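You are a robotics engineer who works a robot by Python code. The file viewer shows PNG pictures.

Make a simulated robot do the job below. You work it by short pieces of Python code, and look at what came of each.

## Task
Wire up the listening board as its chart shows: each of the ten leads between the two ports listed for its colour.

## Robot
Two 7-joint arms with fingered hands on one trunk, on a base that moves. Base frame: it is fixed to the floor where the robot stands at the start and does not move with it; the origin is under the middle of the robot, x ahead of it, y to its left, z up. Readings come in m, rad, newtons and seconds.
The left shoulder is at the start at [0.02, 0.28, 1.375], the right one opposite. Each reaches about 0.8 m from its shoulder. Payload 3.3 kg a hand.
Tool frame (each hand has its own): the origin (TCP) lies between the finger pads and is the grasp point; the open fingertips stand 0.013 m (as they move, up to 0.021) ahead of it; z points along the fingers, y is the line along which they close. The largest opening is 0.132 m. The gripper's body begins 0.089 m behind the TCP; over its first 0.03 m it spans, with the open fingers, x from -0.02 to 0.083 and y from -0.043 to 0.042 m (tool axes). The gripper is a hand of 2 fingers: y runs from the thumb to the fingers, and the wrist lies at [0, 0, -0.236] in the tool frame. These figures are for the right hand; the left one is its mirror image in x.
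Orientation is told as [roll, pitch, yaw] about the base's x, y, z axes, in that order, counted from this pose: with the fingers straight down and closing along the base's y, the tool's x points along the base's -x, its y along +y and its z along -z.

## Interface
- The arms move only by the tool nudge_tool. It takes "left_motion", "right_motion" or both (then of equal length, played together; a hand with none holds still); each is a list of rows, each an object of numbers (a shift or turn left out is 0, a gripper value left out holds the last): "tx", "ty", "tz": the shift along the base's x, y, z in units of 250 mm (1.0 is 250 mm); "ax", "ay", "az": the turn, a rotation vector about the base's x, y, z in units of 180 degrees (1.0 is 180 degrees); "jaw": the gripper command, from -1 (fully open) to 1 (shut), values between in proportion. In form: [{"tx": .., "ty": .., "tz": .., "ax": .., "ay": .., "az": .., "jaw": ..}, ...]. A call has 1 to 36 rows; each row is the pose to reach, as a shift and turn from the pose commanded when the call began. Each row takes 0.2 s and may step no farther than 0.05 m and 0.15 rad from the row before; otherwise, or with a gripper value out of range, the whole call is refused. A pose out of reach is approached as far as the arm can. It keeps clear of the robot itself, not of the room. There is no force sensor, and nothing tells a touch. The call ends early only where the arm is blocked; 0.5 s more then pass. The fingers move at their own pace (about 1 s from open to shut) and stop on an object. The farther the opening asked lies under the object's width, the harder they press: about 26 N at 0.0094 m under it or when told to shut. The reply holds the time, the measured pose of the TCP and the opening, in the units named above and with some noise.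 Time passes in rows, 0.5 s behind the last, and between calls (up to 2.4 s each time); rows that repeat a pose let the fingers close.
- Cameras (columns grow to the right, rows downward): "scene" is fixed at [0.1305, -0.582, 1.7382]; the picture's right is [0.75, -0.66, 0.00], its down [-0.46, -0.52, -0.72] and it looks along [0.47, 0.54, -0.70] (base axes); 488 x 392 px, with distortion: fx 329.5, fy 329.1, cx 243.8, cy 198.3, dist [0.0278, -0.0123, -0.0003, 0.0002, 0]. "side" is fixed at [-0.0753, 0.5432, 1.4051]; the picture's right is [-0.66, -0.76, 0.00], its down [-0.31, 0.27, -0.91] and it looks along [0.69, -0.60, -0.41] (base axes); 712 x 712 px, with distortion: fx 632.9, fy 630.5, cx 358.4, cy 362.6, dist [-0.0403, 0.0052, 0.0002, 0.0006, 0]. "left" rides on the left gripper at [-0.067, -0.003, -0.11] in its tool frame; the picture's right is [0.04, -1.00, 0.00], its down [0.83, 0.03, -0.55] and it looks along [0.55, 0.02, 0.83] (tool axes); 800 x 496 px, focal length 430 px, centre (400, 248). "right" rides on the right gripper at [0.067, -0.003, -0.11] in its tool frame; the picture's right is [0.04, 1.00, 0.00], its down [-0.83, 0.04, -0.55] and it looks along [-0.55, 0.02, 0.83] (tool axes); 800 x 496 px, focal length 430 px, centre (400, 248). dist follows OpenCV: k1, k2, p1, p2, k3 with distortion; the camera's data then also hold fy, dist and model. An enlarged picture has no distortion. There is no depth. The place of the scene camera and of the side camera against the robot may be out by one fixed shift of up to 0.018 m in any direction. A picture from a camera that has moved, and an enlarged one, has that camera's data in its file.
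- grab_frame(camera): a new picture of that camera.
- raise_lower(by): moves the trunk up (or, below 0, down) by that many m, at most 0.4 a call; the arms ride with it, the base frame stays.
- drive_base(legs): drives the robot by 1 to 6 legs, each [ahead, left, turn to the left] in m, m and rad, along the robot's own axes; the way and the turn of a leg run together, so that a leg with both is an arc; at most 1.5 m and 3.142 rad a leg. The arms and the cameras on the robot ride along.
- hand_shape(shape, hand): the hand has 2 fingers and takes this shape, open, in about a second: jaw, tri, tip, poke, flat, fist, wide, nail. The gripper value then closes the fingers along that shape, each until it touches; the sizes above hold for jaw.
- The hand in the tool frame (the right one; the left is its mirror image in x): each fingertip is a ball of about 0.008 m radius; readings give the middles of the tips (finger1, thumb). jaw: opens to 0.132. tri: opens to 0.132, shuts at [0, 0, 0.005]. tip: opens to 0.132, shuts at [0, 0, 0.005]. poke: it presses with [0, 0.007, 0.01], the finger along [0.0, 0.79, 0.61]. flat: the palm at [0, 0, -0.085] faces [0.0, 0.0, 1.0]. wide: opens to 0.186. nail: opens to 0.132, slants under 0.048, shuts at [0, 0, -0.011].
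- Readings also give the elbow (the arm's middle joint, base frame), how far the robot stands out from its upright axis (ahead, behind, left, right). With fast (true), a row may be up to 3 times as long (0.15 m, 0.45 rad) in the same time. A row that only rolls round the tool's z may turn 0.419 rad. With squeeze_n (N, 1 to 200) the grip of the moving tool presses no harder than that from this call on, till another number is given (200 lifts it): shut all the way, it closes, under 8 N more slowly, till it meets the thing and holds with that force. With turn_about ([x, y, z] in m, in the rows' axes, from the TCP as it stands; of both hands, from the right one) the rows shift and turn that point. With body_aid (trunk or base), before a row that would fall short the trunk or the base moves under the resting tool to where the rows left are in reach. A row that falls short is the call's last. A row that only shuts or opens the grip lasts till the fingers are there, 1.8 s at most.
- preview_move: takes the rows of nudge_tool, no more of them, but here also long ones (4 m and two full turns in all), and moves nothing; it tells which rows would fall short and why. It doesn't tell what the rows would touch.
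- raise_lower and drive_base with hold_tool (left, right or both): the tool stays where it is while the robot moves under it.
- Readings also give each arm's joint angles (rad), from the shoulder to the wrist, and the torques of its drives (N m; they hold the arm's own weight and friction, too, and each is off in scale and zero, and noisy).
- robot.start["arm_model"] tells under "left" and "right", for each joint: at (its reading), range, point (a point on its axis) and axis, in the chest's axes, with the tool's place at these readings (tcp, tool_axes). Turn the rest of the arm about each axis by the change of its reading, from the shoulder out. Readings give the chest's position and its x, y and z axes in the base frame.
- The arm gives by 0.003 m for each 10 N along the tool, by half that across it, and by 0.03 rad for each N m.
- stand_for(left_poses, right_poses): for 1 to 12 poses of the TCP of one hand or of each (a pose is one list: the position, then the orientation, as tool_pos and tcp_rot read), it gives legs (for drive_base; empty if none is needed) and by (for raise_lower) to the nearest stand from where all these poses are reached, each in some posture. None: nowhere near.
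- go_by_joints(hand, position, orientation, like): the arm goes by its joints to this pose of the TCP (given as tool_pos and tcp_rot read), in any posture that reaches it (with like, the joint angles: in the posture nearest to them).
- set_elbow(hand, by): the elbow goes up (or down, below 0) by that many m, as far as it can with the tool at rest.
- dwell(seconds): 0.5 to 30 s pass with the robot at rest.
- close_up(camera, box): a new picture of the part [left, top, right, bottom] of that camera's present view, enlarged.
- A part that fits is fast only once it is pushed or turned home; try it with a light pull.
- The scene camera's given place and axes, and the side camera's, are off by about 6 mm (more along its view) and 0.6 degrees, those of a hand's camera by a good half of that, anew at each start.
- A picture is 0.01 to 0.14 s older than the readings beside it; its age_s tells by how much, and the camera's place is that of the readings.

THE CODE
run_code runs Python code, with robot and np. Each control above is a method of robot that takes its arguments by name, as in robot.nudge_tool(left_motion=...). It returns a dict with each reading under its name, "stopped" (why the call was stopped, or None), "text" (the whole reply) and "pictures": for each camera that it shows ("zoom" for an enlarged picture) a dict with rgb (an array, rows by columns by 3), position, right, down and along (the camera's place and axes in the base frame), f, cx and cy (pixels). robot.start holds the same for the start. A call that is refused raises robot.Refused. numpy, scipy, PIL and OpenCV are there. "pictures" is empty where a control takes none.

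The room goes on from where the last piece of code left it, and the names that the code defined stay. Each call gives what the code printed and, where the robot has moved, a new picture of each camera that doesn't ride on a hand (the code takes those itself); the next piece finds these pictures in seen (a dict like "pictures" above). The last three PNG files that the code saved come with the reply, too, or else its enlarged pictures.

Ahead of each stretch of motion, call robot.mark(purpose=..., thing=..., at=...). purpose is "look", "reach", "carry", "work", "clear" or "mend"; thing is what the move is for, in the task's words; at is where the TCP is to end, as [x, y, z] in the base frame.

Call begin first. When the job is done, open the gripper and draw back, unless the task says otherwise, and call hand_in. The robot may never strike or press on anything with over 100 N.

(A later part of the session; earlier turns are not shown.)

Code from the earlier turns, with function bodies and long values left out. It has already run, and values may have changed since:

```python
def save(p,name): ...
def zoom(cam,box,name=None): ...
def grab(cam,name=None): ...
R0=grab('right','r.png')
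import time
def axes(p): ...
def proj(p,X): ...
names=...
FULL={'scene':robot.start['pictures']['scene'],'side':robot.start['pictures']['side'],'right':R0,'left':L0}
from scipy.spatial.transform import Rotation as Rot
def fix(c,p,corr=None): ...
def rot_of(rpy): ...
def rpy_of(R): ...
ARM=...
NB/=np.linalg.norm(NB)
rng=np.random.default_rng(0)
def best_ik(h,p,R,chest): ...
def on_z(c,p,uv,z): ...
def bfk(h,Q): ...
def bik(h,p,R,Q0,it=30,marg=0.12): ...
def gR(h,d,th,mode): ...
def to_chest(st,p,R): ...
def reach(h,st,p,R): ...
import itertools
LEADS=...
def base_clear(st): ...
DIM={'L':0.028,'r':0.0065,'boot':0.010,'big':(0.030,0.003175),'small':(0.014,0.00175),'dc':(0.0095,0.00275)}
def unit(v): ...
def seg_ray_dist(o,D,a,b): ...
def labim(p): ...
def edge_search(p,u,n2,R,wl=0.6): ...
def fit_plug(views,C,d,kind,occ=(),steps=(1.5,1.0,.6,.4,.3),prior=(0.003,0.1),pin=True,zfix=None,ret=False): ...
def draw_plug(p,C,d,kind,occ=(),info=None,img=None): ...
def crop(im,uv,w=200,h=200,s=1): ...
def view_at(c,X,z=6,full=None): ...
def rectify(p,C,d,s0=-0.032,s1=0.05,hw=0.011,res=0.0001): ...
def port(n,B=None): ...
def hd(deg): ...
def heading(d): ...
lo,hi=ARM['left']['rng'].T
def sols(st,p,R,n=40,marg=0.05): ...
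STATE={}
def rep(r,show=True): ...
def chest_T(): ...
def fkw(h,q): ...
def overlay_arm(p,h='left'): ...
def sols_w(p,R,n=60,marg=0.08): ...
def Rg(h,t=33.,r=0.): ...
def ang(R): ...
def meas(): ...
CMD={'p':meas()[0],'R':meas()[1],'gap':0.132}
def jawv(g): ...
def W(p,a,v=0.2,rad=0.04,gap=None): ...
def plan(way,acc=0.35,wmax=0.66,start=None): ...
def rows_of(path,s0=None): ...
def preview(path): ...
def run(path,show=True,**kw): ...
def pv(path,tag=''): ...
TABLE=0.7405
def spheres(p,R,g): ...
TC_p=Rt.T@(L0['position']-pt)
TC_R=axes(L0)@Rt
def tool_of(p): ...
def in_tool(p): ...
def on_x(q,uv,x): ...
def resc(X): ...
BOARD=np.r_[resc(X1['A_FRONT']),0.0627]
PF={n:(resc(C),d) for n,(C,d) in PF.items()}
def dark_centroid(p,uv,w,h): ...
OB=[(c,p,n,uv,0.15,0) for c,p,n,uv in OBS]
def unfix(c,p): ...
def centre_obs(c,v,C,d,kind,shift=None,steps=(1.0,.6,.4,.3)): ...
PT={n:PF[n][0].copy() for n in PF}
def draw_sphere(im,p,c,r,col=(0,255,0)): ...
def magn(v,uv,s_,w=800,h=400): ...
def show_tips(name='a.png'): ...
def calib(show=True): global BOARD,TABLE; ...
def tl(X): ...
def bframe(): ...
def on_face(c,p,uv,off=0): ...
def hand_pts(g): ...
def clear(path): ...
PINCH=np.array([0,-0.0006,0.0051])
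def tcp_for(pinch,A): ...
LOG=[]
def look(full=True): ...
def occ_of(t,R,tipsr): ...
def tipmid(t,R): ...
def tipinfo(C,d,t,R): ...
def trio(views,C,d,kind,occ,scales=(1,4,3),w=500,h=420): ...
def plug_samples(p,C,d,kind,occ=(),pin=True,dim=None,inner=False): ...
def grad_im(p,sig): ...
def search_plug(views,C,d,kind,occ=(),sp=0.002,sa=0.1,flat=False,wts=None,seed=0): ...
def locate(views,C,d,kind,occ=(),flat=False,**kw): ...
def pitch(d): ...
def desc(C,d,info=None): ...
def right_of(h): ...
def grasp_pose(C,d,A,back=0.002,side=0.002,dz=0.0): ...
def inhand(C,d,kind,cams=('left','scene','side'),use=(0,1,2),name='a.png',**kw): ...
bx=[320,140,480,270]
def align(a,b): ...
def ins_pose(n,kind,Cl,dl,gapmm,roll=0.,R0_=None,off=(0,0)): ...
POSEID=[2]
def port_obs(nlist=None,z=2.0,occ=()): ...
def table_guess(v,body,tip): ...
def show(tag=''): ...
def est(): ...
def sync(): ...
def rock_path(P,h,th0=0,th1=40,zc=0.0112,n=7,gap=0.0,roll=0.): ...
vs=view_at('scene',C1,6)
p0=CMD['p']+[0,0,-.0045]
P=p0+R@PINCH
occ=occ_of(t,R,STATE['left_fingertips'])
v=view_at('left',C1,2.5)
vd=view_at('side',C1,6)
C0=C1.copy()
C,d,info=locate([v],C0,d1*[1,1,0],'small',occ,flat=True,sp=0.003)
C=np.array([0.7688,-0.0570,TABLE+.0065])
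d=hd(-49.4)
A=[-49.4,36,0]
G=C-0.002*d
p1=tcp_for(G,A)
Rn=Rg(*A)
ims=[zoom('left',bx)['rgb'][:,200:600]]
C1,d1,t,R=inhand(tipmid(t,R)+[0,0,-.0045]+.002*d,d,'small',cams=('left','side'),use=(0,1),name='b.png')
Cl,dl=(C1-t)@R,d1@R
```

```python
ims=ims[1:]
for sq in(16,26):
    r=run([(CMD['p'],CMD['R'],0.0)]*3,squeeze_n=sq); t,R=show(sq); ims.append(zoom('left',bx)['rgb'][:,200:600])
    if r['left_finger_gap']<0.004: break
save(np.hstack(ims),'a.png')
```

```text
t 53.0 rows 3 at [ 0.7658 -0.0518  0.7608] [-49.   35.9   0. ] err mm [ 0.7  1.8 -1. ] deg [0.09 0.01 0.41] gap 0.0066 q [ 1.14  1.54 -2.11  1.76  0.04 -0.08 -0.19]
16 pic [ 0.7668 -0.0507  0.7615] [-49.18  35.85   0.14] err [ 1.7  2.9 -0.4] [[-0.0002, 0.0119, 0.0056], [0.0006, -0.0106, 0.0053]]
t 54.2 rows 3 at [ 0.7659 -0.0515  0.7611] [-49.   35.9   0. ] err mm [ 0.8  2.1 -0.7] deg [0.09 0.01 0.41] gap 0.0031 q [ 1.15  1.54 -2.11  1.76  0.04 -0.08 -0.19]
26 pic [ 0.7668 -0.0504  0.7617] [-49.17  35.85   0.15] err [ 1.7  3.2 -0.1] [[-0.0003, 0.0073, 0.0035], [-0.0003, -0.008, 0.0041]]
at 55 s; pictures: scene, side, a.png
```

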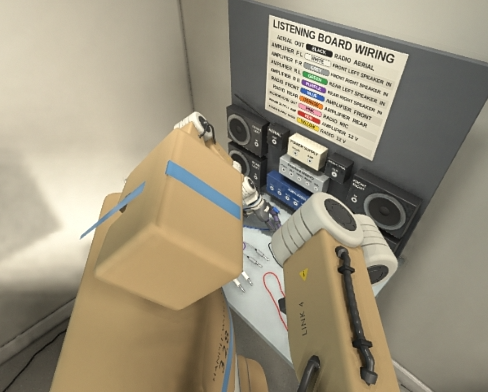

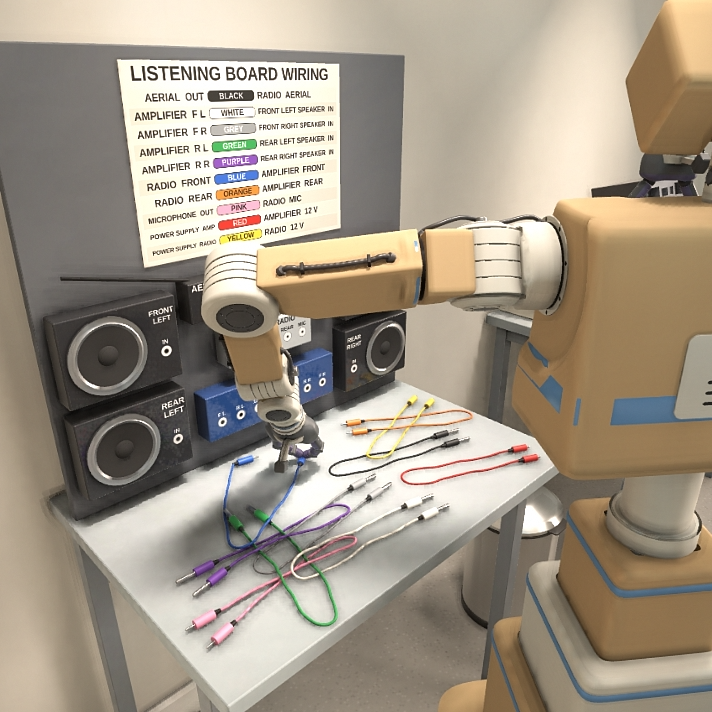

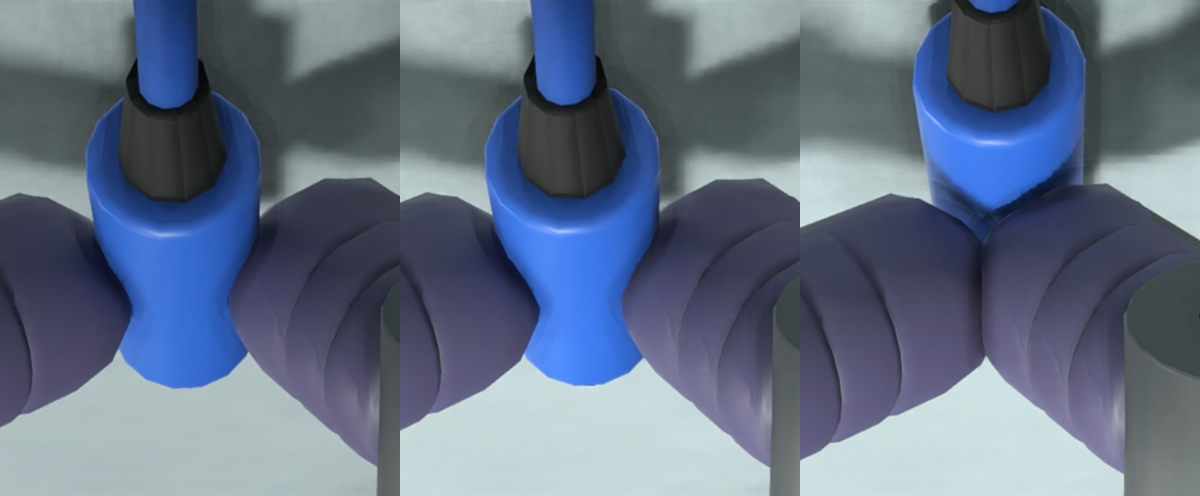

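```python
import warnings; warnings.filterwarnings('ignore')
def gA(h,head,th,roll=0.):
    R=Rg(head,th,roll); return R@np.diag([-1.,-1,1]) if h=='left' else R   # camera above
print(gA('left',0,70).round(2),gA('right',0,70).round(2))
def reach(h,st,p,R,marg=0.15):
    pc,Rc=to_chest(st,p,R); ok=np.zeros(len(pc),bool); w=pc-0.236*Rc[:,:,2]-ARM[h]['pt'][1]
    nw=np.linalg.norm(w,axis=1); cand=(nw<0.57)&(nw>0.22); sg=-1 if h=='left' else 1
    for s in ([0.5,0.5,-0.4,1.0,0,0,sg*1.5],[1.2,0.9,-1.4,1.0,-.3,0.3,sg*1.5],[0.5,0.5,-0.8,1.0,0,0,-sg*1.5],[0,0.3,0,1.6,0,0,sg*1.5]):
        i=np.nonzero(cand&~ok)[0]
        if len(i)==0: break
        Q,e=bik(h,pc[i],Rc[i],np.tile(s,(len(i),1)),marg=marg); _,_,P,_=bfk(h,Q)
        good=(e<1e-3)&(P[:,3,2]+st[i,3]>0.84)&(P[:,4,2]+st[i,3]>0.815)&(Q[:,2]<0.6)&~((P[:,3,0]<0.17)&(np.abs(P[:,3,1])<0.28)); ok[i[good]]=True
    return ok
ST=np.array(list(itertools.product([0.04,0.12,0.2],np.arange(-0.3,0.21,0.1),[-0.9,-0.6,-0.3,0,0.3,0.6,0.9],[1.05,1.12,1.2])))
ST=ST[base_clear(ST)>0.03]; print(len(ST))
PK={c:((PT[c+'1']+PT[c+'2'])/2,heading(PF[c+'1'][1]+PF[c+'2'][1])) for c in LEADS}; PK['blue']=(np.array([0.77,-0.057,0.746]),-49)
RE={}; t0=time.time()
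for h in('left','right'):
    for c,(p,hh) in PK.items(): RE[h,c]=reach(h,ST,p,gA(h,hh,70))
    for n in names: RE[h,n]=reach(h,ST,port(n)-0.015*NB,gA(h,3.5,70))&reach(h,ST,port(n)-0.07*NB,gA(h,3.5,70))
print(time.time()-t0)
for c,(a,b) in LEADS.items(): print(c,[(h,int(RE[h,c].sum()),int((RE[h,a]&RE[h,b]).sum()),int((RE[h,c]&RE[h,a]&RE[h,b]).sum())) for h in('left','right')])
Cv=np.array([[RE[h,c]&RE[h,a]&RE[h,b] for h in('left','right')] for c,(a,b) in LEADS.items()]); any_=Cv.any(1); cs=list(LEADS)
for i in np.argsort(-any_.sum(0))[:14]: print(ST[i].round(2),[c+':'+''.join(x for x,y in zip('LR',Cv[k,:,i]) if y) for k,c in enumerate(cs) if any_[k,i]])
```

```text
[[-0.34  0.    0.94]
 [ 0.    1.    0.  ]
 [-0.94  0.   -0.34]] [[ 0.34  0.    0.94]
 [ 0.   -1.    0.  ]
 [ 0.94  0.   -0.34]]
324
28.80918264389038
black [('left', 63, 96, 17), ('right', 3, 65, 3)]
white [('left', 156, 102, 100), ('right', 0, 54, 0)]
grey [('left', 136, 39, 32), ('right', 0, 107, 0)]
green [('left', 157, 115, 90), ('right', 65, 51, 44)]
purple [('left', 9, 43, 5), ('right', 65, 113, 48)]
blue [('left', 114, 83, 68), ('right', 24, 92, 22)]
orange [('left', 2, 78, 1), ('right', 67, 101, 39)]
pink [('left', 19, 54, 7), ('right', 78, 104, 47)]
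red [('left', 75, 80, 37), ('right', 8, 68, 6)]
yellow [('left', 37, 87, 12), ('right', 35, 82, 22)]
[ 0.04 -0.3  -0.6   1.05] ['black:L', 'white:L', 'grey:L', 'green:L', 'blue:L', 'red:L', 'yellow:L']
[ 0.12 -0.3  -0.3   1.12] ['black:L', 'white:L', 'grey:L', 'green:L', 'purple:L', 'blue:L', 'red:L']
[ 0.12 -0.3  -0.3   1.05] ['black:L', 'white:L', 'grey:L', 'green:L', 'blue:L', 'red:L', 'yellow:L']
[ 0.04 -0.3  -0.9   1.12] ['white:L', 'grey:L', 'blue:L', 'pink:L', 'red:L', 'yellow:L']
[ 0.12 -0.3  -0.6   1.12] ['black:L', 'white:L', 'grey:L', 'blue:L', 'red:L', 'yellow:L']
[ 0.2 -0.3 -0.3  1.2] ['black:L', 'white:L', 'grey:L', 'green:L', 'blue:L', 'red:L']
[ 0.04 -0.1  -0.9   1.12] ['black:L', 'white:L', 'grey:L', 'green:L', 'blue:L', 'red:L']
[ 0.12 -0.3  -0.6   1.2 ] ['black:L', 'white:L', 'grey:L', 'green:L', 'blue:L', 'red:L']
[ 0.12 -0.2  -0.6   1.12] ['white:L', 'grey:L', 'green:L', 'blue:L', 'red:L', 'yellow:L']
[ 0.04 -0.2  -0.6   1.05] ['black:L', 'white:L', 'grey:L', 'green:L', 'blue:L', 'red:L']
[ 0.04 -0.3  -0.3   1.05] ['white:L', 'grey:L', 'green:L', 'purple:L', 'blue:L', 'red:L']
[ 0.04 -0.2  -0.9   1.12] ['black:L', 'white:L', 'grey:L', 'blue:L', 'red:L', 'yellow:L']
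[ 0.04 -0.2  -0.9   1.2 ] ['white:L', 'grey:L', 'green:L', 'blue:L', 'pink:L', 'red:L']
[0.12 0.   0.6  1.12] ['green:R', 'purple:R', 'blue:R', 'orange:R', 'pink:R', 'yellow:R']
at 55 s; pictures: none, as the robot has not moved
```

```python
def sols_h(h,p,R,n=80,marg=0.08,ch=None):
    c,Rc=ch or chest_T(); pc=Rc.T@(p-c); Rr=Rc.T@R
    Q0=np.c_[rng.uniform(-.8,2.6,n),rng.uniform(-.2,2,n),rng.uniform(-2.3,1.5,n),rng.uniform(.5,2,n),rng.uniform(-1,1,n),rng.uniform(-1,1,n),rng.uniform(-2.8,2.8,n)]
    Q,e=bik(h,np.tile(pc,(n,1)),np.tile(Rr,(n,1,1)),Q0,marg=marg); Q=Q[e<1e-3]
    if len(Q)==0: return Q,np.zeros((0,3))
    _,_,P,_=bfk(h,Q); return Q,P[:,3]@Rc.T+c
def list_sols(h,nm,p,R,ch=None,k=3):
    Q,E=sols_h(h,p,R,150,ch=ch); keep=(Q[:,2]<0.8)&(E[:,2]>0.83); Q,E=Q[keep],E[keep]
    if len(Q)==0: print(nm,'none'); return
    m=np.minimum(Q-lo,hi-Q).min(1); o=np.argsort(E[:,2]); print(nm,len(Q))
    for i in list(o[np.linspace(0,len(o)-1,k).astype(int)])+[m.argmax()]: print('   ',Q[i].round(2),round(m[i],2),'elbow',E[i].round(2))
list_sols('left','blue1',np.array([0.769,-0.057,0.749]),gA('left',-49,70))
for n in('A_FRONT','R_FRONT'): list_sols('left',n,port(n)-.017*NB,gA('left',3.5,70))
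for c in('white','black','red','green'): list_sols('left',c,PK[c][0],gA('left',PK[c][1],70))
```

```text
blue1 55
    [-0.27  0.43  0.78  1.13 -1.07  0.26  1.53] 0.4 elbow [0.42 0.09 0.95]
    [-0.52  0.84 -0.06  1.32  0.05  0.54  2.31] 0.63 elbow [0.44 0.16 1.02]
    [-0.08  1.11 -1.2   1.18  0.94  0.34  2.92] 0.08 elbow [0.52 0.15 1.05]
    [-0.4   0.54  0.5   1.24 -0.73  0.43  1.79] 0.74 elbow [0.41 0.12 0.98]
A_FRONT 91
    [-0.2  -0.11  0.51  1.95  0.16 -0.48  1.55] 0.29 elbow [ 0.34 -0.05  0.92]
    [-0.32  0.56 -0.2   1.91  0.85 -0.62  1.99] 0.61 elbow [0.42 0.1  0.96]
    [ 1.39  0.85 -2.49  1.87 -1.19 -1.62 -0.94] 0.08 elbow [0.66 0.   1.14]
    [-0.32  0.56 -0.2   1.91  0.85 -0.62  1.99] 0.61 elbow [0.42 0.1  0.96]
R_FRONT 117
    [-0.08 -0.05  0.47  2.32  0.33 -0.96  1.36] 0.19 elbow [ 0.38 -0.06  0.91]
    [-0.17  0.89 -0.4   2.3   1.39 -1.03  1.63] 0.08 elbow [0.5  0.13 1.01]
    [-0.97  2.49 -0.32  2.32  0.31 -1.51 -1.95] 0.08 elbow [ 0.65 -0.02  1.31]
    [ 1.49  1.35 -1.94  2.3  -1.24 -1.55 -1.56] 0.21 elbow [0.61 0.12 1.19]
white 61
    [-0.52  0.64  0.31  1.29 -1.39  0.53  1.15] 0.08 elbow [0.41 0.15 1.  ]
    [ 0.49  1.08 -2.4   1.35  1.22  0.62  2.56] 0.17 elbow [0.57 0.12 1.06]
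    [-0.23  1.22 -1.17  1.51  0.4   0.85  2.12] 0.88 elbow [0.52 0.17 1.08]
    [-0.25  1.22 -1.15  1.51  0.39  0.85  2.11] 0.89 elbow [0.52 0.17 1.08]
black 65
    [ 0.31  0.46 -0.01  0.8  -1.39  0.18  1.23] 0.08 elbow [ 0.54 -0.01  0.96]
    [ 0.33  0.74 -0.74  1.13 -0.72  0.62  1.78] 0.75 elbow [0.56 0.04 1.  ]
    [ 0.89  0.77 -2.23  1.12  0.76  0.61  2.81] 0.19 elbow [0.62 0.01 1.05]
    [ 0.41  0.82 -1.    1.19 -0.44  0.68  1.98] 1.02 elbow [0.57 0.05 1.01]
red 64
    [ 0.07  0.18  0.04  1.24 -1.35 -0.12  1.34] 0.11 elbow [ 0.45 -0.04  0.92]
    [ 0.22  0.6  -0.8   1.44 -0.64  0.31  1.79] 0.83 elbow [0.52 0.02 0.96]
    [ 0.99  0.57 -2.42  1.43  0.71  0.29  2.61] 0.15 elbow [ 0.63 -0.05  1.04]
    [ 0.33  0.68 -1.05  1.47 -0.42  0.36  1.93] 1.04 elbow [0.55 0.03 0.98]
green 38
    [-0.74  0.    0.69  1.64 -0.07  0.22  2.02] 0.41 elbow [0.24 0.07 0.98]
    [-0.9   0.52 -0.06  1.57  0.81  0.07  2.51] 0.25 elbow [0.31 0.17 1.03]
    [-0.78  0.8  -0.58  1.48  1.23 -0.16  2.75] 0.24 elbow [0.38 0.18 1.04]
    [-0.74  0.    0.69  1.64 -0.07  0.22  2.02] 0.41 elbow [0.24 0.07 0.98]
at 55 s; pictures: none, as the robot has not moved
```

```python
vd=view_at('side',np.array([0.769,-0.057,0.746]),6); p,t,R=look(); v=view_at('left',np.array([0.769,-0.057,0.746]),2.5); occ=occ_of(t,R,STATE['left_fingertips'])
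C,d,info=locate([vd],[0.77,-0.056,TABLE+.0065],hd(-49),'small',occ,flat=True,sp=0.003); print(desc(C,d,info)); PF['blue1']=(C,d); save(trio([v,vd],C,d,'small',occ,(1,2.3)),'a.png')
def sweep(h,qa,qb,g=0.023,show=True):
    path=[]
    for s in np.linspace(0,1,21):
        x,T,P,A=fkw(h,qa+s*(qb-qa)); path.append((x,T,g))
        if show and round(s*20)%4==0: print(round(s,1),'tcp',x.round(2),'wrist',P[5].round(2),'elbow',P[3].round(2))
    return clear(path)
hb=heading(d); Rh=gA('left',hb,68); ph=C-0.03*d+[0,0,0.075]
Q,E=sols_h('left',ph,Rh,150); qt=Q[np.argmin(np.abs(Q-[-.45,.8,-.05,1.4,0,.5,2.3]).sum(1))]; print(qt.round(2))
q0=np.array(STATE['left_joint angles']); print(sweep('left',q0,qt))
pu=t+[-.01,.01,.06]; Q,E=sols_h('left',pu,R,150); qu=Q[np.argmin(np.abs(Q-q0).sum(1))]; print(qu.round(2),sweep('left',qu,qt))
```

```text
C [ 0.7696 -0.053   0.7459] head -48.9 pitch 0.0 inl [33]/[42] med [0.06]
[-0.93  0.9   0.31  1.67 -0.    0.42  2.39]
0.0 tcp [ 0.76 -0.05  0.76] wrist [0.67 0.06 0.96] elbow [0.57 0.17 1.18]
0.2 tcp [ 0.75 -0.14  0.77] wrist [0.68 0.   0.94] elbow [0.58 0.15 1.15]
0.4 tcp [ 0.72 -0.21  0.78] wrist [ 0.67 -0.03  0.92] elbow [0.57 0.14 1.11]
0.6 tcp [ 0.71 -0.22  0.79] wrist [ 0.65 -0.02  0.9 ] elbow [0.54 0.15 1.07]
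0.8 tcp [ 0.73 -0.16  0.8 ] wrist [0.63 0.03 0.89] elbow [0.48 0.18 1.06]
1.0 tcp [ 0.75 -0.03  0.82] wrist [0.61 0.13 0.91] elbow [0.41 0.21 1.08]
{'board': (51.4, 'T1', 0), 'table': (7.1, 'T0', 5)}
0.0 tcp [ 0.76 -0.04  0.82] wrist [0.67 0.06 1.01] elbow [0.53 0.2  1.21]
0.2 tcp [ 0.75 -0.13  0.82] wrist [0.69 0.01 1.  ] elbow [0.57 0.17 1.19]
0.4 tcp [ 0.73 -0.2   0.82] wrist [ 0.69 -0.02  0.97] elbow [0.57 0.15 1.14]
0.6 tcp [ 0.72 -0.23  0.82] wrist [ 0.67 -0.02  0.93] elbow [0.55 0.16 1.09]
0.8 tcp [ 0.74 -0.17  0.82] wrist [0.65 0.03 0.91] elbow [0.49 0.18 1.07]
1.0 tcp [ 0.75 -0.03  0.82] wrist [0.61 0.13 0.91] elbow [0.41 0.21 1.08]
[ 1.17  1.73 -1.9   1.94 -0.21 -0.08 -0.21] {'board': (55.3, 'T1', 1), 'table': (55.8, 'T0', 9)}
at 55 s; pictures: a.png
```

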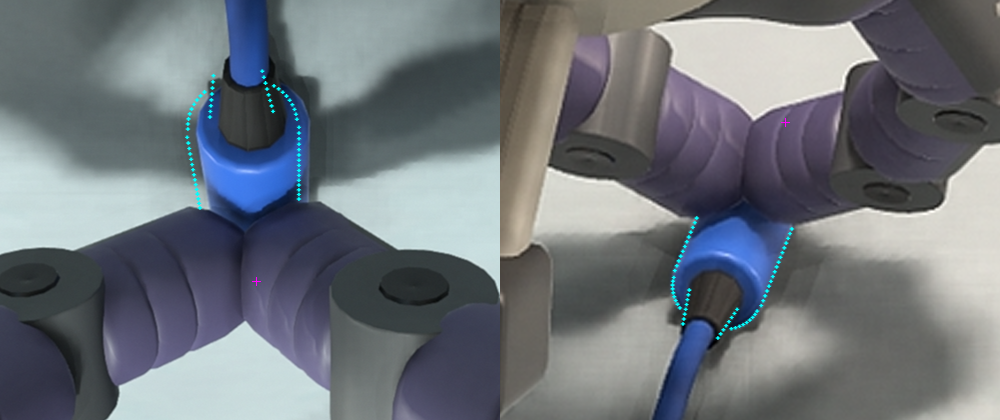

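```python
robot.mark(purpose='mend',thing='blue lead',at=list(ph))
t,R=sync(); A=ang(R)
path=[(t,R,0.023)]+[(p,R_,0.023) for p,R_,g in plan([W(t+[-.01,.01,.065],A,v=.12)])]
r=run(path,squeeze_n=10)
q0=np.array(STATE['left_joint angles']); Q,E=sols_h('left',ph,Rh,200); qt=Q[np.argmin(np.abs(Q-[-.6,1.0,-.2,1.6,0.2,.5,2.4]).sum(1))]; print(qt.round(2)); c_=sweep('left',q0,qt); print(c_)
if c_['board'][0]>30 and c_['table'][0]>30:
    r=rep(robot.go_by_joints(hand='left',position=[float(x) for x in ph],orientation=[float(x) for x in rpy_of(Rh)],like=[float(x) for x in qt])); print(r['left_elbow'])
    CMD.update(p=ph.copy(),R=Rh.copy()); t,R=show(); save(FULL['left'],'a.png')
```

```text
t 57.1 rows 6 at [ 0.7562 -0.0431  0.8281] [-49.   35.9   0. ] err mm [-0.1 -2.1  1.5] deg [-0.12  0.06  0.18] gap 0.0222 q [ 1.23  1.76 -1.93  1.97 -0.25 -0.09 -0.22]
[-0.98  1.    0.2   1.67  0.2   0.41  2.49]
0.0 tcp [ 0.75 -0.04  0.83] wrist [0.66 0.06 1.02] elbow [0.52 0.2  1.21]
0.2 tcp [ 0.76 -0.11  0.83] wrist [0.68 0.02 1.01] elbow [0.56 0.17 1.19]
0.4 tcp [ 0.74 -0.18  0.83] wrist [ 0.68 -0.01  0.98] elbow [0.57 0.16 1.15]
0.6 tcp [ 0.73 -0.21  0.82] wrist [ 0.67 -0.01  0.94] elbow [0.55 0.16 1.11]
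0.8 tcp [ 0.74 -0.16  0.82] wrist [0.64 0.04 0.91] elbow [0.5  0.18 1.09]
1.0 tcp [ 0.75 -0.03  0.82] wrist [0.61 0.13 0.91] elbow [0.43 0.21 1.1 ]
{'board': (58.7, 'T1', 1), 'table': (56.9, 'T0', 11)}
t 60.9 stop None L [0.751, -0.0302, 0.8212] [-0.004, -1.187, -0.851] gap 0.0222 q [-1.007, 1.004, 0.215, 1.677, 0.211, 0.421, 2.498]
[0.431, 0.2088, 1.1011]
 pic [ 0.7499 -0.0305  0.8213] [ 1.3088e+02 -6.8080e+01  8.0000e-02] err [ 0.1 -0.1  0.4] [[0.0003, 0.0194, 0.0056], [0.0, -0.0195, 0.005]]
at 61 s; pictures: scene, side, a.png
```

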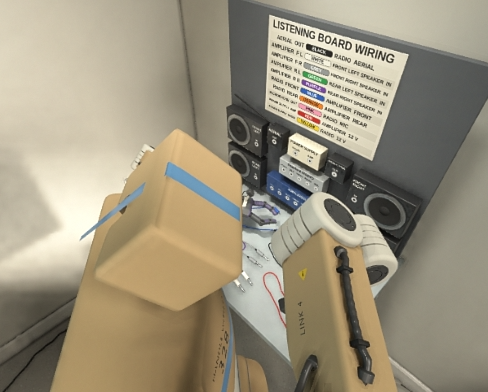

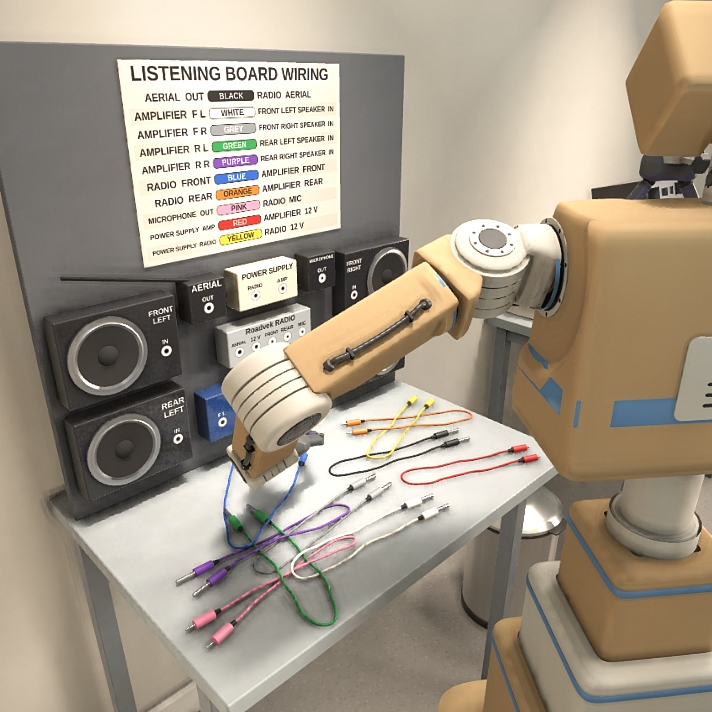

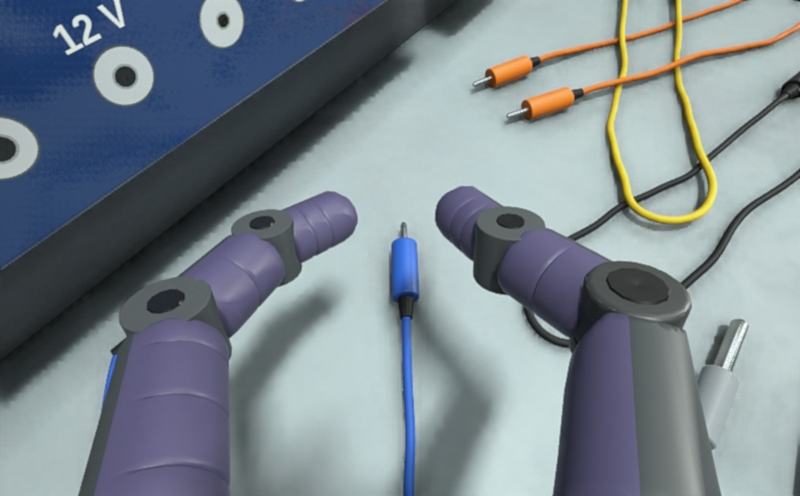

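```python
H='left'
RBH={'left':np.diag([-1.,1,-1]),'right':np.diag([1.,-1,-1])}
def Rg(h,t=71.,r=0.): return Rot.from_euler('ZXY',[h,r,-t],degrees=True).as_matrix()@RBH[H]
def ang(R):
    h,r,t=Rot.from_matrix(R@RBH[H]).as_euler('ZXY',degrees=True); return np.array([h,-t,r])
def W(p,a,v=0.2,rad=0.04,gap=None): return dict(p=np.array(p,float),a=np.array(list(a)+[71.,0.][len(a)-1:],float),v=v,rad=rad,gap=gap)
def meas(): return np.array(STATE[H+'_tool_pos'],float),rot_of(STATE[H+'_tcp_rot'])
TCP_={'left':(TC_p,TC_R),'right':(np.array([0.0671,-0.0027,-0.1099]),axes(R0)@rot_of(robot.start['right_tcp_rot']))}
def tool_of(p):
    a,b=TCP_[H]; R=axes(p).T@b; return np.array(p['position'])-R@a,R
def look():
    p=grab(H); FULL[H]=p; t,R=tool_of(p); LOG.append((STATE['clock'],t,R,*meas(),CMD['p'].copy(),CMD['R'].copy(),np.array(STATE[H+'_joint angles']))); return p,t,R
def tipsr(): return STATE[H+'_fingertips']
def tipmid(t,R): return t+R@np.mean(tipsr(),0)
def show(tag=''):
    p,t,R=look(); print(tag,'pic',t.round(4),ang(R).round(1),'err',((t-CMD['p'])*1000).round(1),'tips',(np.array(tipsr())[:,1:]*1000).round(1).tolist()); return t,R
def tipinfo(C,d,t,R):
    s=''
    for tp in tipsr():
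        X=t+R@np.array(tp); w=X-C; s+=f"tip along {w@d*1000:.1f} radial {np.linalg.norm(w-(w@d)*d)*1000:.1f} up {(w-(w@d)*d)[2]*1000:.1f}; "
    print(s)
def preview(path):
    if len(path)>36: path=[path[i] for i in np.round(np.linspace(0,len(path)-1,36)).astype(int)]
    return robot.preview_move(**{H+'_motion':rows_of(path)})
def run(path,show=True,**kw):
    k=int(np.ceil(len(path)/36)); n=int(np.ceil(len(path)/k))
    for i in range(0,len(path),n):
        part=path[i:i+n]; r=rep(robot.nudge_tool(**{H+'_motion':rows_of(part)},**kw),False)
        CMD.update(p=part[-1][0].copy(),R=part[-1][1].copy(),gap=part[-1][2]); p,R=meas()
        e=(p-CMD['p'])*1000; er=np.degrees(Rot.from_matrix(R@CMD['R'].T).as_rotvec())
        if show: print(f"t {r['clock']} rows {len(part)} at",p,ang(R).round(1),'err',e.round(1),'gap',r[H+'_finger_gap'],'q',np.round(r[H+'_joint angles'],2))
        if r['stopped'] or np.linalg.norm(e)>15:
            print('STOPPED',r['stopped']); print(r['text'][:600]); CMD.update(p=p,R=R); raise RuntimeError('stopped')
    return r
_hp=hand_pts
def hand_pts(g):
    c,r,n=_hp(g); c=c.copy()
    if H=='right': c[:,0]*=-1
    return c,r,n
np.set_printoptions(suppress=True,linewidth=200)
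t,R=sync(); occ=occ_of(t,R,tipsr())
po=port_obs(occ=occ); POSEID[0]+=1
for c_,n,uv in po: print(n,(proj(fix('left',c_),port(n))-uv).round(1)); OB.append(('left',c_,n,uv,0.4,POSEID[0]))
v=view_at('left',C,3.5); C,d,info=locate([v],C,d,'small',occ,flat=True,sp=0.003); print(desc(C,d,info))
A=[heading(d),71,0]; G=C-0.002*d; G[2]=TABLE+0.0084-0.0015
path=plan([W(tcp_for(G+[0,0,.02]-.004*d,A),A,v=.09,rad=.015),W(tcp_for(G,A),A,v=.03)]); print(clear(path))
if pv(path):
    r=run(path); t,R=show(); print(r['left_joint torques']); occ=occ_of(t,R,tipsr()); v=view_at('left',C,3)
    C1,d1,info=locate([v],C,d,'small',occ); print(desc(C1,d1,info)); tipinfo(C1,d1,t,R); print('centres over table',[round((t+R@np.array(x))[2]-TABLE,4) for x in tipsr()]); save(draw_plug(v,C1,d1,'small',occ),'a.png')
```

```text
A_12 [4.6 4.5]
A_FRONT [2.7 4.9]
C [ 0.769  -0.0548  0.7459] head -48.9 pitch 0.0 inl [60]/[61] med [0.017]
{'board': (59.1, 'F0', 1), 'table': (-1.2, 'T0', 6)}
 7 every row is in reach
t 62.6 rows 7 at [ 0.7625 -0.0502  0.7493] [-48.9  71.    0. ] err [-2.5 -1.   1.3] gap 0.0222 q [-0.56  0.85 -0.09  1.32  0.13  0.58  2.35]
 pic [ 0.7632 -0.0501  0.7496] [-48.9  71.1  -0. ] err [-1.8 -0.9  1.6] tips [[19.4, 5.6], [-19.5, 5.0]]
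[-1.35, 8.44, 3.24, 0.87, 0.2, 0.04, -0.19]
C [ 0.768  -0.0537  0.7462] head -49.2 pitch 2.0 inl [84]/[92] med [0.032]
tip along -0.7 radial 18.3 up 1.3; tip along -0.9 radial 20.8 up 1.8; 
centres over table [np.float64(0.0081), np.float64(0.0086)]
at 63 s; pictures: scene, side, a.png
```

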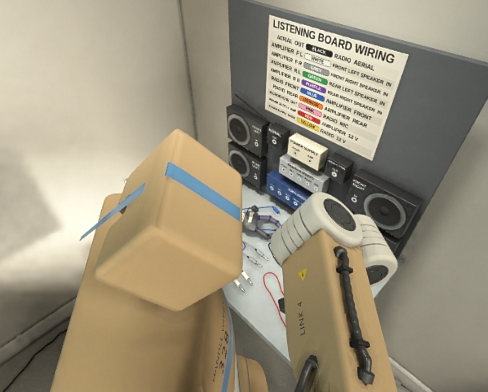

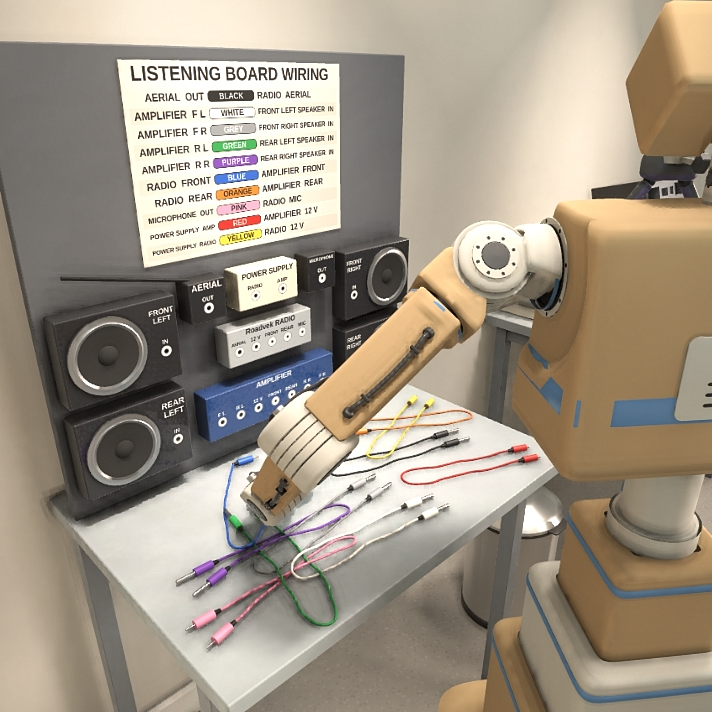

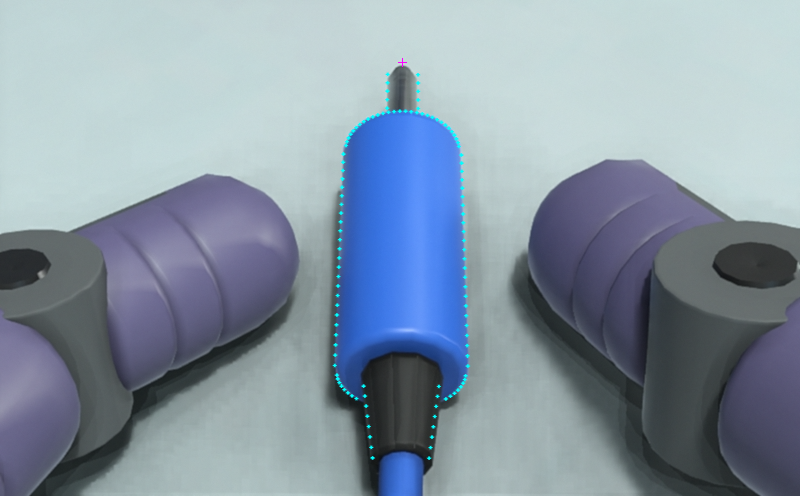

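```python
V_open=v; C_open=(C1,d1,t,R)
r=run([(CMD['p'],CMD['R'],0.0)]*2,squeeze_n=26); t,R=show('closed'); bx=[300,130,500,330]; ims=[zoom('left',bx)['rgb'][:,200:600]]
V_cl=view_at('left',C1,3); T_cl=(t,R,tipsr())
robot.mark(purpose='carry',thing='blue lead',at=list(port('A_FRONT')-0.02*NB))
p0=CMD['p'].copy(); r=run([(p0+[0,0,.006],CMD['R'],0.0),(p0+[0,0,.014],CMD['R'],0.0)]); t,R=show('lifted'); ims.append(zoom('left',bx)['rgb'][:,200:600])
save(np.hstack(ims),'a.png')
```

```text
t 63.5 rows 2 at [ 0.7628 -0.0498  0.7494] [-48.9  71.1  -0.1] err [-2.2 -0.6  1.4] gap 0.0042 q [-0.56  0.85 -0.09  1.32  0.13  0.58  2.35]
closed pic [ 0.7626 -0.0511  0.75  ] [-49.   71.1  -0. ] err [-2.4 -1.9  2. ] tips [[11.6, 5.6], [-13.4, 6.1]]
t 64.5 rows 2 at [ 0.7632 -0.0488  0.7613] [-48.8  70.8  -0. ] err [-1.8  0.4 -0.7] gap 0.0076 q [-0.61  0.87 -0.04  1.39  0.14  0.54  2.37]
lifted pic [ 0.7643 -0.0503  0.7616] [-48.8  70.9   0.1] err [-0.7 -1.1 -0.3] tips [[11.3, 4.7], [-13.6, 5.1]]
at 65 s; pictures: scene, side, a.png
```

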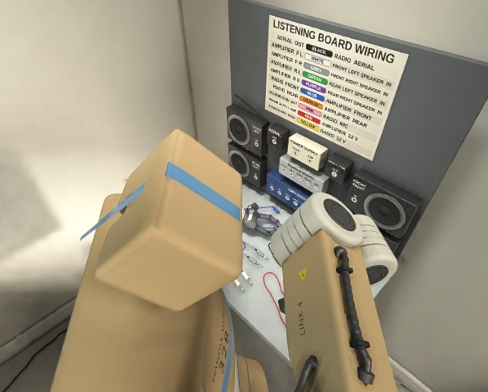

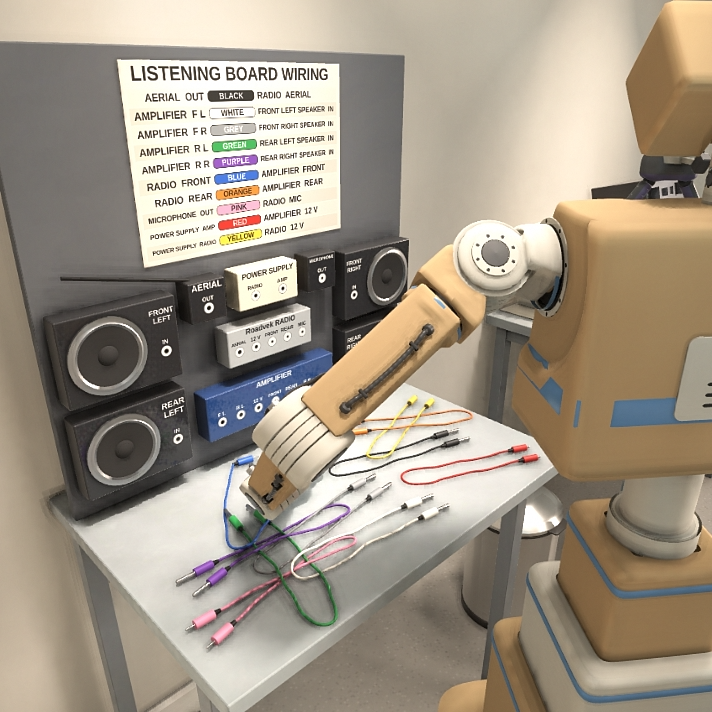

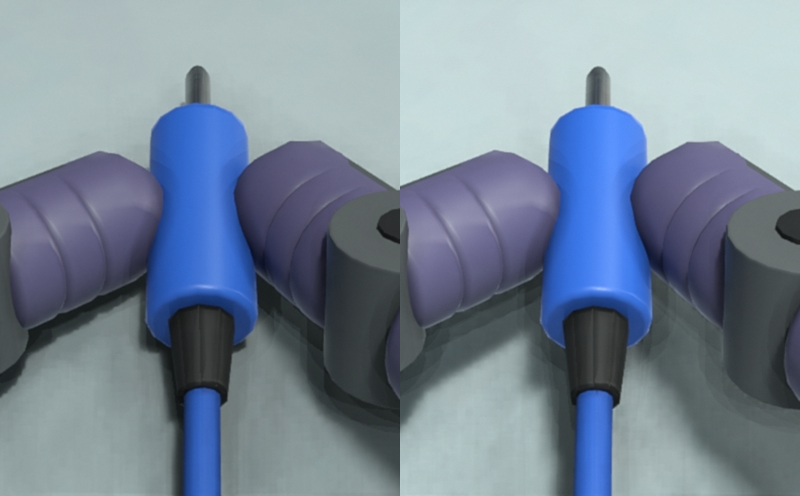

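```python
DIM.update(r=0.00642,fil=0.0008,b0=0.0037,b1=0.0026,tipr=0.75,L=0.030,dtip=0.0)
def plug_samples(p,C,d,kind,occ=(),pin=True,dim=None,inner=False):
    dim=dim or DIM; L,r=dim['L'],dim['r']; pl,pr=dim[kind]; o=np.array(p['position']); v=o-C; va=v@d; vp=v-va*d; rho=np.linalg.norm(vp); e1=vp/rho; e2=np.cross(d,e1)
    X=[];T=[];N=[];lab=[]
    def side(s0,s1,r0,r1,n,l):
        for sg in(1,-1):
            for s,rr in zip(np.linspace(s0,s1,n),np.linspace(r0,r1,n)):
                k=(r1-r0)/(s1-s0); al=np.arccos(np.clip((rr+k*(va-s))/rho,-.99,.99)); nn=np.cos(al)*e1+sg*np.sin(al)*e2
                X.append(C+s*d+rr*nn);T.append(d+k*nn);N.append(nn);lab.append(l)
    def rim(s,sg,rr,fil,n,l,near=False):
        al=np.arccos(min(rr/rho,.99)); facing=sg*(va-s)>0 and not near
        for f in (np.linspace(al+.1,2*np.pi-al-.1,n) if facing else np.linspace(-al+.1,al-.1,n)):
            nn=np.cos(f)*e1+np.sin(f)*e2; c=C+(s-sg*fil)*d+(rr-fil)*nn; w=o-c; m=unit(abs(w@d)*nn+sg*abs(w@nn)*d)
            X.append(c+fil*m);T.append(np.cross(d,nn));N.append(m);lab.append(l)
    side(-L/2+.0015,L/2-.0015,r,r,24,0)
    rim(L/2,1,r,dim['fil'],30,1); rim(-L/2,-1,r,dim['fil'],30,2)
    if pin:
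        side(L/2+.001,L/2+pl-.003,pr*.98,pr*.98,max(5,int(pl/.0015)),3)
        if va<0:
            tr=TIPR[kind]; c=C+(L/2+pl+dim['dtip']-tr)*d; w=unit(o-c); up_=unit(d-(d@w)*w)
            for f in np.linspace(-.3,.3,7): m=np.cos(f)*up_+np.sin(f)*e2; X.append(c+tr*m);T.append(np.cross(w,m));N.append(m);lab.append(5)
    if va<-L/2:
        k=(dim['b0']-dim['b1'])/.01; side(-L/2-.009,-L/2-.001,dim['b1']+.001*k,dim['b0']-.001*k,10,4)
        al=np.arccos(min(dim['b0']/rho,.99))
        for f in np.linspace(-al+.3,al-.3,12):
            nn=np.cos(f)*e1+np.sin(f)*e2; X.append(C-L/2*d+dim['b0']*nn);T.append(np.cross(d,nn));N.append(nn);lab.append(6)
    X,T,N,lab=map(np.array,(X,T,N,lab))
    D=X-o; dep=np.linalg.norm(D,axis=1); D/=dep[:,None]; keep=np.ones(len(X),bool)
    q=X[:,None]-D[:,None]*np.linspace(0.0005,.06,120)[None,:,None]-C; s=q@d; rr=np.linalg.norm(q-s[...,None]*d,axis=2)
    inbody=((np.abs(s)<L/2)&(rr<r+.0003)).any(1); inpin=((s>L/2)&(s<L/2+pl)&(rr<pr+.0004)).any(1); inboot=((s<-L/2)&(s>-L/2-.03)&(rr<np.maximum(.0028,.0042+(s+L/2)*.125))).any(1)
    keep&=~(np.isin(lab,(3,4,5))&inbody)&~(np.isin(lab,(0,1,2))&(inpin|inboot))
    for a,b_,r_ in occ:
        dist,t=seg_ray_dist(o,D,a,b_); keep&=~((dist<r_)&(t-np.sqrt(np.maximum(r_*r_-dist*dist,0))<dep))
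    X,T,N,lab=X[keep],T[keep],N[keep],lab[keep]
    if len(X)==0: return X,np.zeros((0,2)),np.zeros((0,2)),lab
    u=proj(p,X); t2=proj(p,X+1e-4*T)-u; n2=np.c_[-t2[:,1],t2[:,0]]; n2/=np.linalg.norm(n2,axis=1,keepdims=True)+1e-12
    n2*=np.sign(((proj(p,X+1e-4*N)-u)*n2).sum(1))[:,None]
    return X,u,n2,lab
TIPR={'small':0.0012,'big':0.002,'dc':0.0018}
def labres(info,i=0):
    r=info['res'][i]; lab=info['data'][i][4]; return {int(k):round(float(-np.median(r[lab==k])),2) for k in np.unique(lab)}
Co,do,to,Ro=C_open; occ0=occ_of(to,Ro,[[0,.0194,.0056],[0,-.0195,.005]])
for fil in(.0005,.0008,.0011):
    DIM['fil']=fil
    C2,d2,info=fit_plug([V_open],Co,do,'small',occ0,steps=(.6,.5,.4,.3,.3)); print(fil,desc(C2,d2,info),labres(info))
    C2,d2,info=fit_plug([V_open],Co,do*[1,1,0],'small',occ0,steps=(.6,.5,.4,.3,.3),prior=(0.003,0.0005)); print('   level',desc(C2,d2,info),labres(info))
DIM['fil']=.0008
v6=magn(V_open,proj(V_open,C2+.002*d2),1.9,500,860); save(np.hstack([v6['rgb'],draw_plug(v6,C2,d2,'small',occ0)]),'a.png')
```

```text
0.0005 C [ 0.7678 -0.0536  0.7465] head -49.0 pitch -0.2 inl [96]/[98] med [0.02] {0: -0.0, 1: 0.0, 2: 0.01, 3: -0.07, 4: 0.22, 5: -0.01, 6: -0.04}
   level C [ 0.7679 -0.0536  0.7464] head -48.9 pitch -0.0 inl [92]/[93] med [0.022] {0: 0.0, 1: 0.02, 2: 0.0, 3: -0.07, 4: -0.05, 5: -0.03, 6: -0.07}
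0.0008 C [ 0.7677 -0.0535  0.7466] head -49.1 pitch 0.9 inl [90]/[97] med [0.027] {0: -0.01, 1: -0.0, 2: 0.01, 3: -0.08, 4: 0.2, 6: 0.01}
   level C [ 0.7676 -0.0534  0.7466] head -49.0 pitch 0.0 inl [80]/[88] med [0.023] {0: -0.01, 1: 0.05, 2: -0.01, 3: -0.04, 4: 0.23, 5: 0.01, 6: -0.02}
0.0011 C [ 0.768  -0.0537  0.7464] head -49.0 pitch 1.6 inl [79]/[84] med [0.027] {0: -0.01, 1: 0.0, 2: 0.03, 3: -0.09, 4: 0.22, 6: 0.0}
   level C [ 0.7676 -0.0533  0.7467] head -49.0 pitch 0.0 inl [73]/[78] med [0.028] {0: -0.01, 1: 0.03, 2: 0.04, 3: -0.09, 4: 0.18, 5: 0.01, 6: 0.01}
at 65 s; pictures: a.png
```

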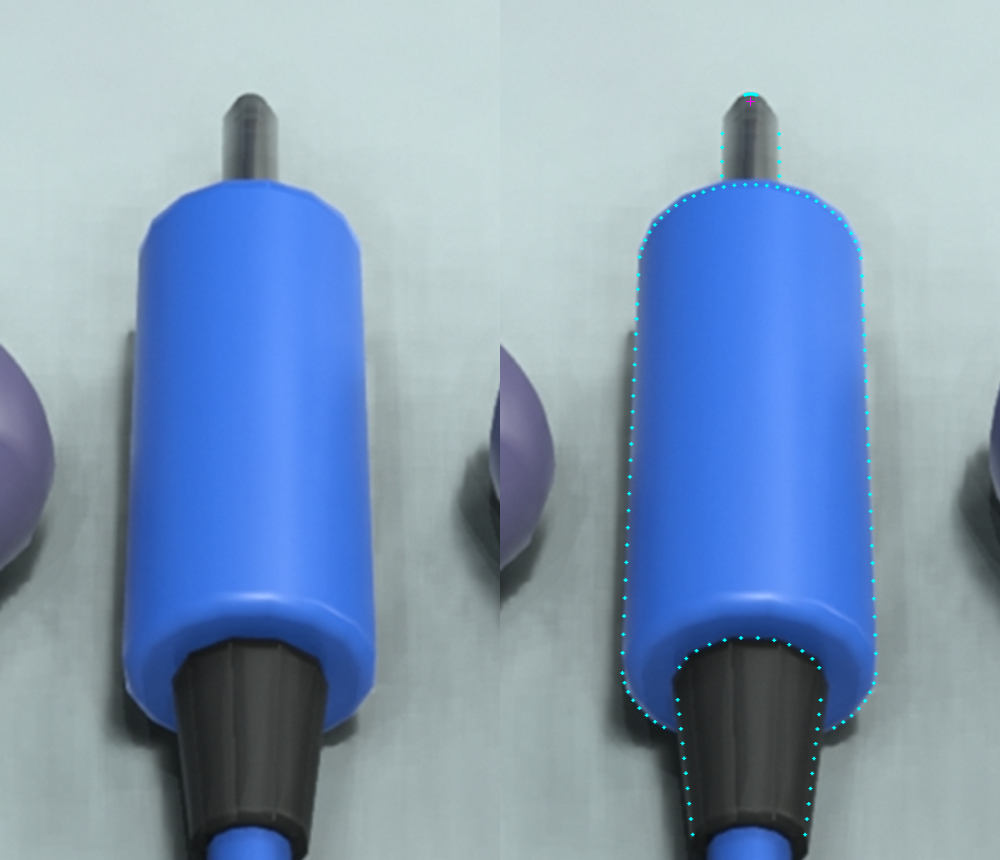

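```python
DIM.update(fil=0.0005,b0=0.00385,b1=0.00285,small=(0.014,0.00168))
C2,d2,info=fit_plug([V_open],Co,do,'small',occ0,steps=(.6,.5,.4,.3,.3)); print(desc(C2,d2,info),labres(info))
def held(Cl,dl,kind,sp=0.0015,sa=0.08,z=3):
    p,t,R=look(); occ=occ_of(t,R,tipsr()); v=view_at(H,t+R@(Cl+(DIM[kind][0]-.012)/2*dl),z if kind!='big' else z*.85)
    C,d,info=locate([v],t+R@Cl,R@dl,kind,occ,sp=sp,sa=sa); print(desc(C,d,info),labres(info)); tipinfo(C,d,t,R)
    return (C-t)@R,d@R,t,R,draw_plug(v,C,d,kind,occ)
t,R,_=T_cl; Cl,dl,t,R,im=held((C2-t)@R,d2@R,'small'); print(Cl,dl)
def ins_pose(n,kind,Cl,dl,gapmm,roll=0.,R0_=None,off=(0,0)):
    b,M=bframe(); Rn=Rg(np.degrees(BOARD[3]),71,roll) if R0_ is None else R0_; Rn=align(Rn@dl,M[0])@Rn
    Ct=port(n)-(gapmm/1000+DIM[kind][0]+.015)*M[0]+(off[0]*M[1]+off[1]*M[2])/1000; return Ct-Rn@Cl,Rn
t,R=sync(); pe,Re=ins_pose('A_FRONT','small',Cl,dl,10); Ae=ang(Re); print(pe,Ae)
path=plan([W(t+[0,0,.035],[-38,71,0],v=.1,rad=.03),W(pe-0.025*NB,[-3,71,0],v=.13,rad=.02),W(pe,Ae,v=.06)],wmax=.55); print(clear(path))
if pv(path):
    r=run(path); t,R=show()
    if r['left_finger_gap']>0.003: Cl,dl,t,R,im=held(Cl,dl,'small'); print(Cl,dl); save(im,'a.png')
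    save(FULL['left'],'b.png')
```

```text
C [ 0.7679 -0.0536  0.7463] head -48.9 pitch 1.0 inl [94]/[94] med [0.02] {0: 0.0, 1: -0.01, 2: -0.06, 3: -0.0, 4: 0.01, 6: -0.01}
C [ 0.7672 -0.0549  0.7573] head -49.7 pitch 1.6 inl [80]/[81] med [0.026] {0: 0.07, 1: 0.0, 2: -0.0, 3: 0.01, 4: -0.01, 6: 0.0}
tip along -1.0 radial 12.5 up 2.9; tip along -0.4 radial 13.0 up 2.5; 
[ 0.00234099 -0.00083231  0.00651224] [-0.35427935 -0.01634658  0.93499675]
[ 0.8021767  -0.05196716  0.84684207] [ 4.46159438 69.24804924  0.01432128]
{'board': (31.1, 'T0', 16), 'table': (16.8, 'T0', 0)}
 17 every row is in reach
t 68.5 rows 17 at [ 0.8032 -0.0519  0.848 ] [ 4.7 69.2 -0.1] err [1.  0.1 1.2] gap 0.0078 q [-0.4   0.31 -0.    2.04  0.74 -0.58  1.78]
 pic [ 0.8027 -0.052   0.8479] [ 4.6 69.1 -0. ] err [ 0.5 -0.1  1. ] tips [[11.3, 4.7], [-13.6, 5.1]]
C [ 0.8076 -0.0527  0.844 ] head 3.1 pitch -0.5 inl [79]/[79] med [0.022] {0: -0.0, 1: 0.01, 2: 0.0, 3: 0.07, 4: -0.03, 5: -0.01}
tip along -0.8 radial 12.5 up 2.4; tip along 0.1 radial 12.8 up 2.0; 
[ 0.00200539 -0.00094733  0.00597785] [-0.34705046 -0.02610956  0.93748294]
at 69 s; pictures: scene, side, a.png, b.png
```

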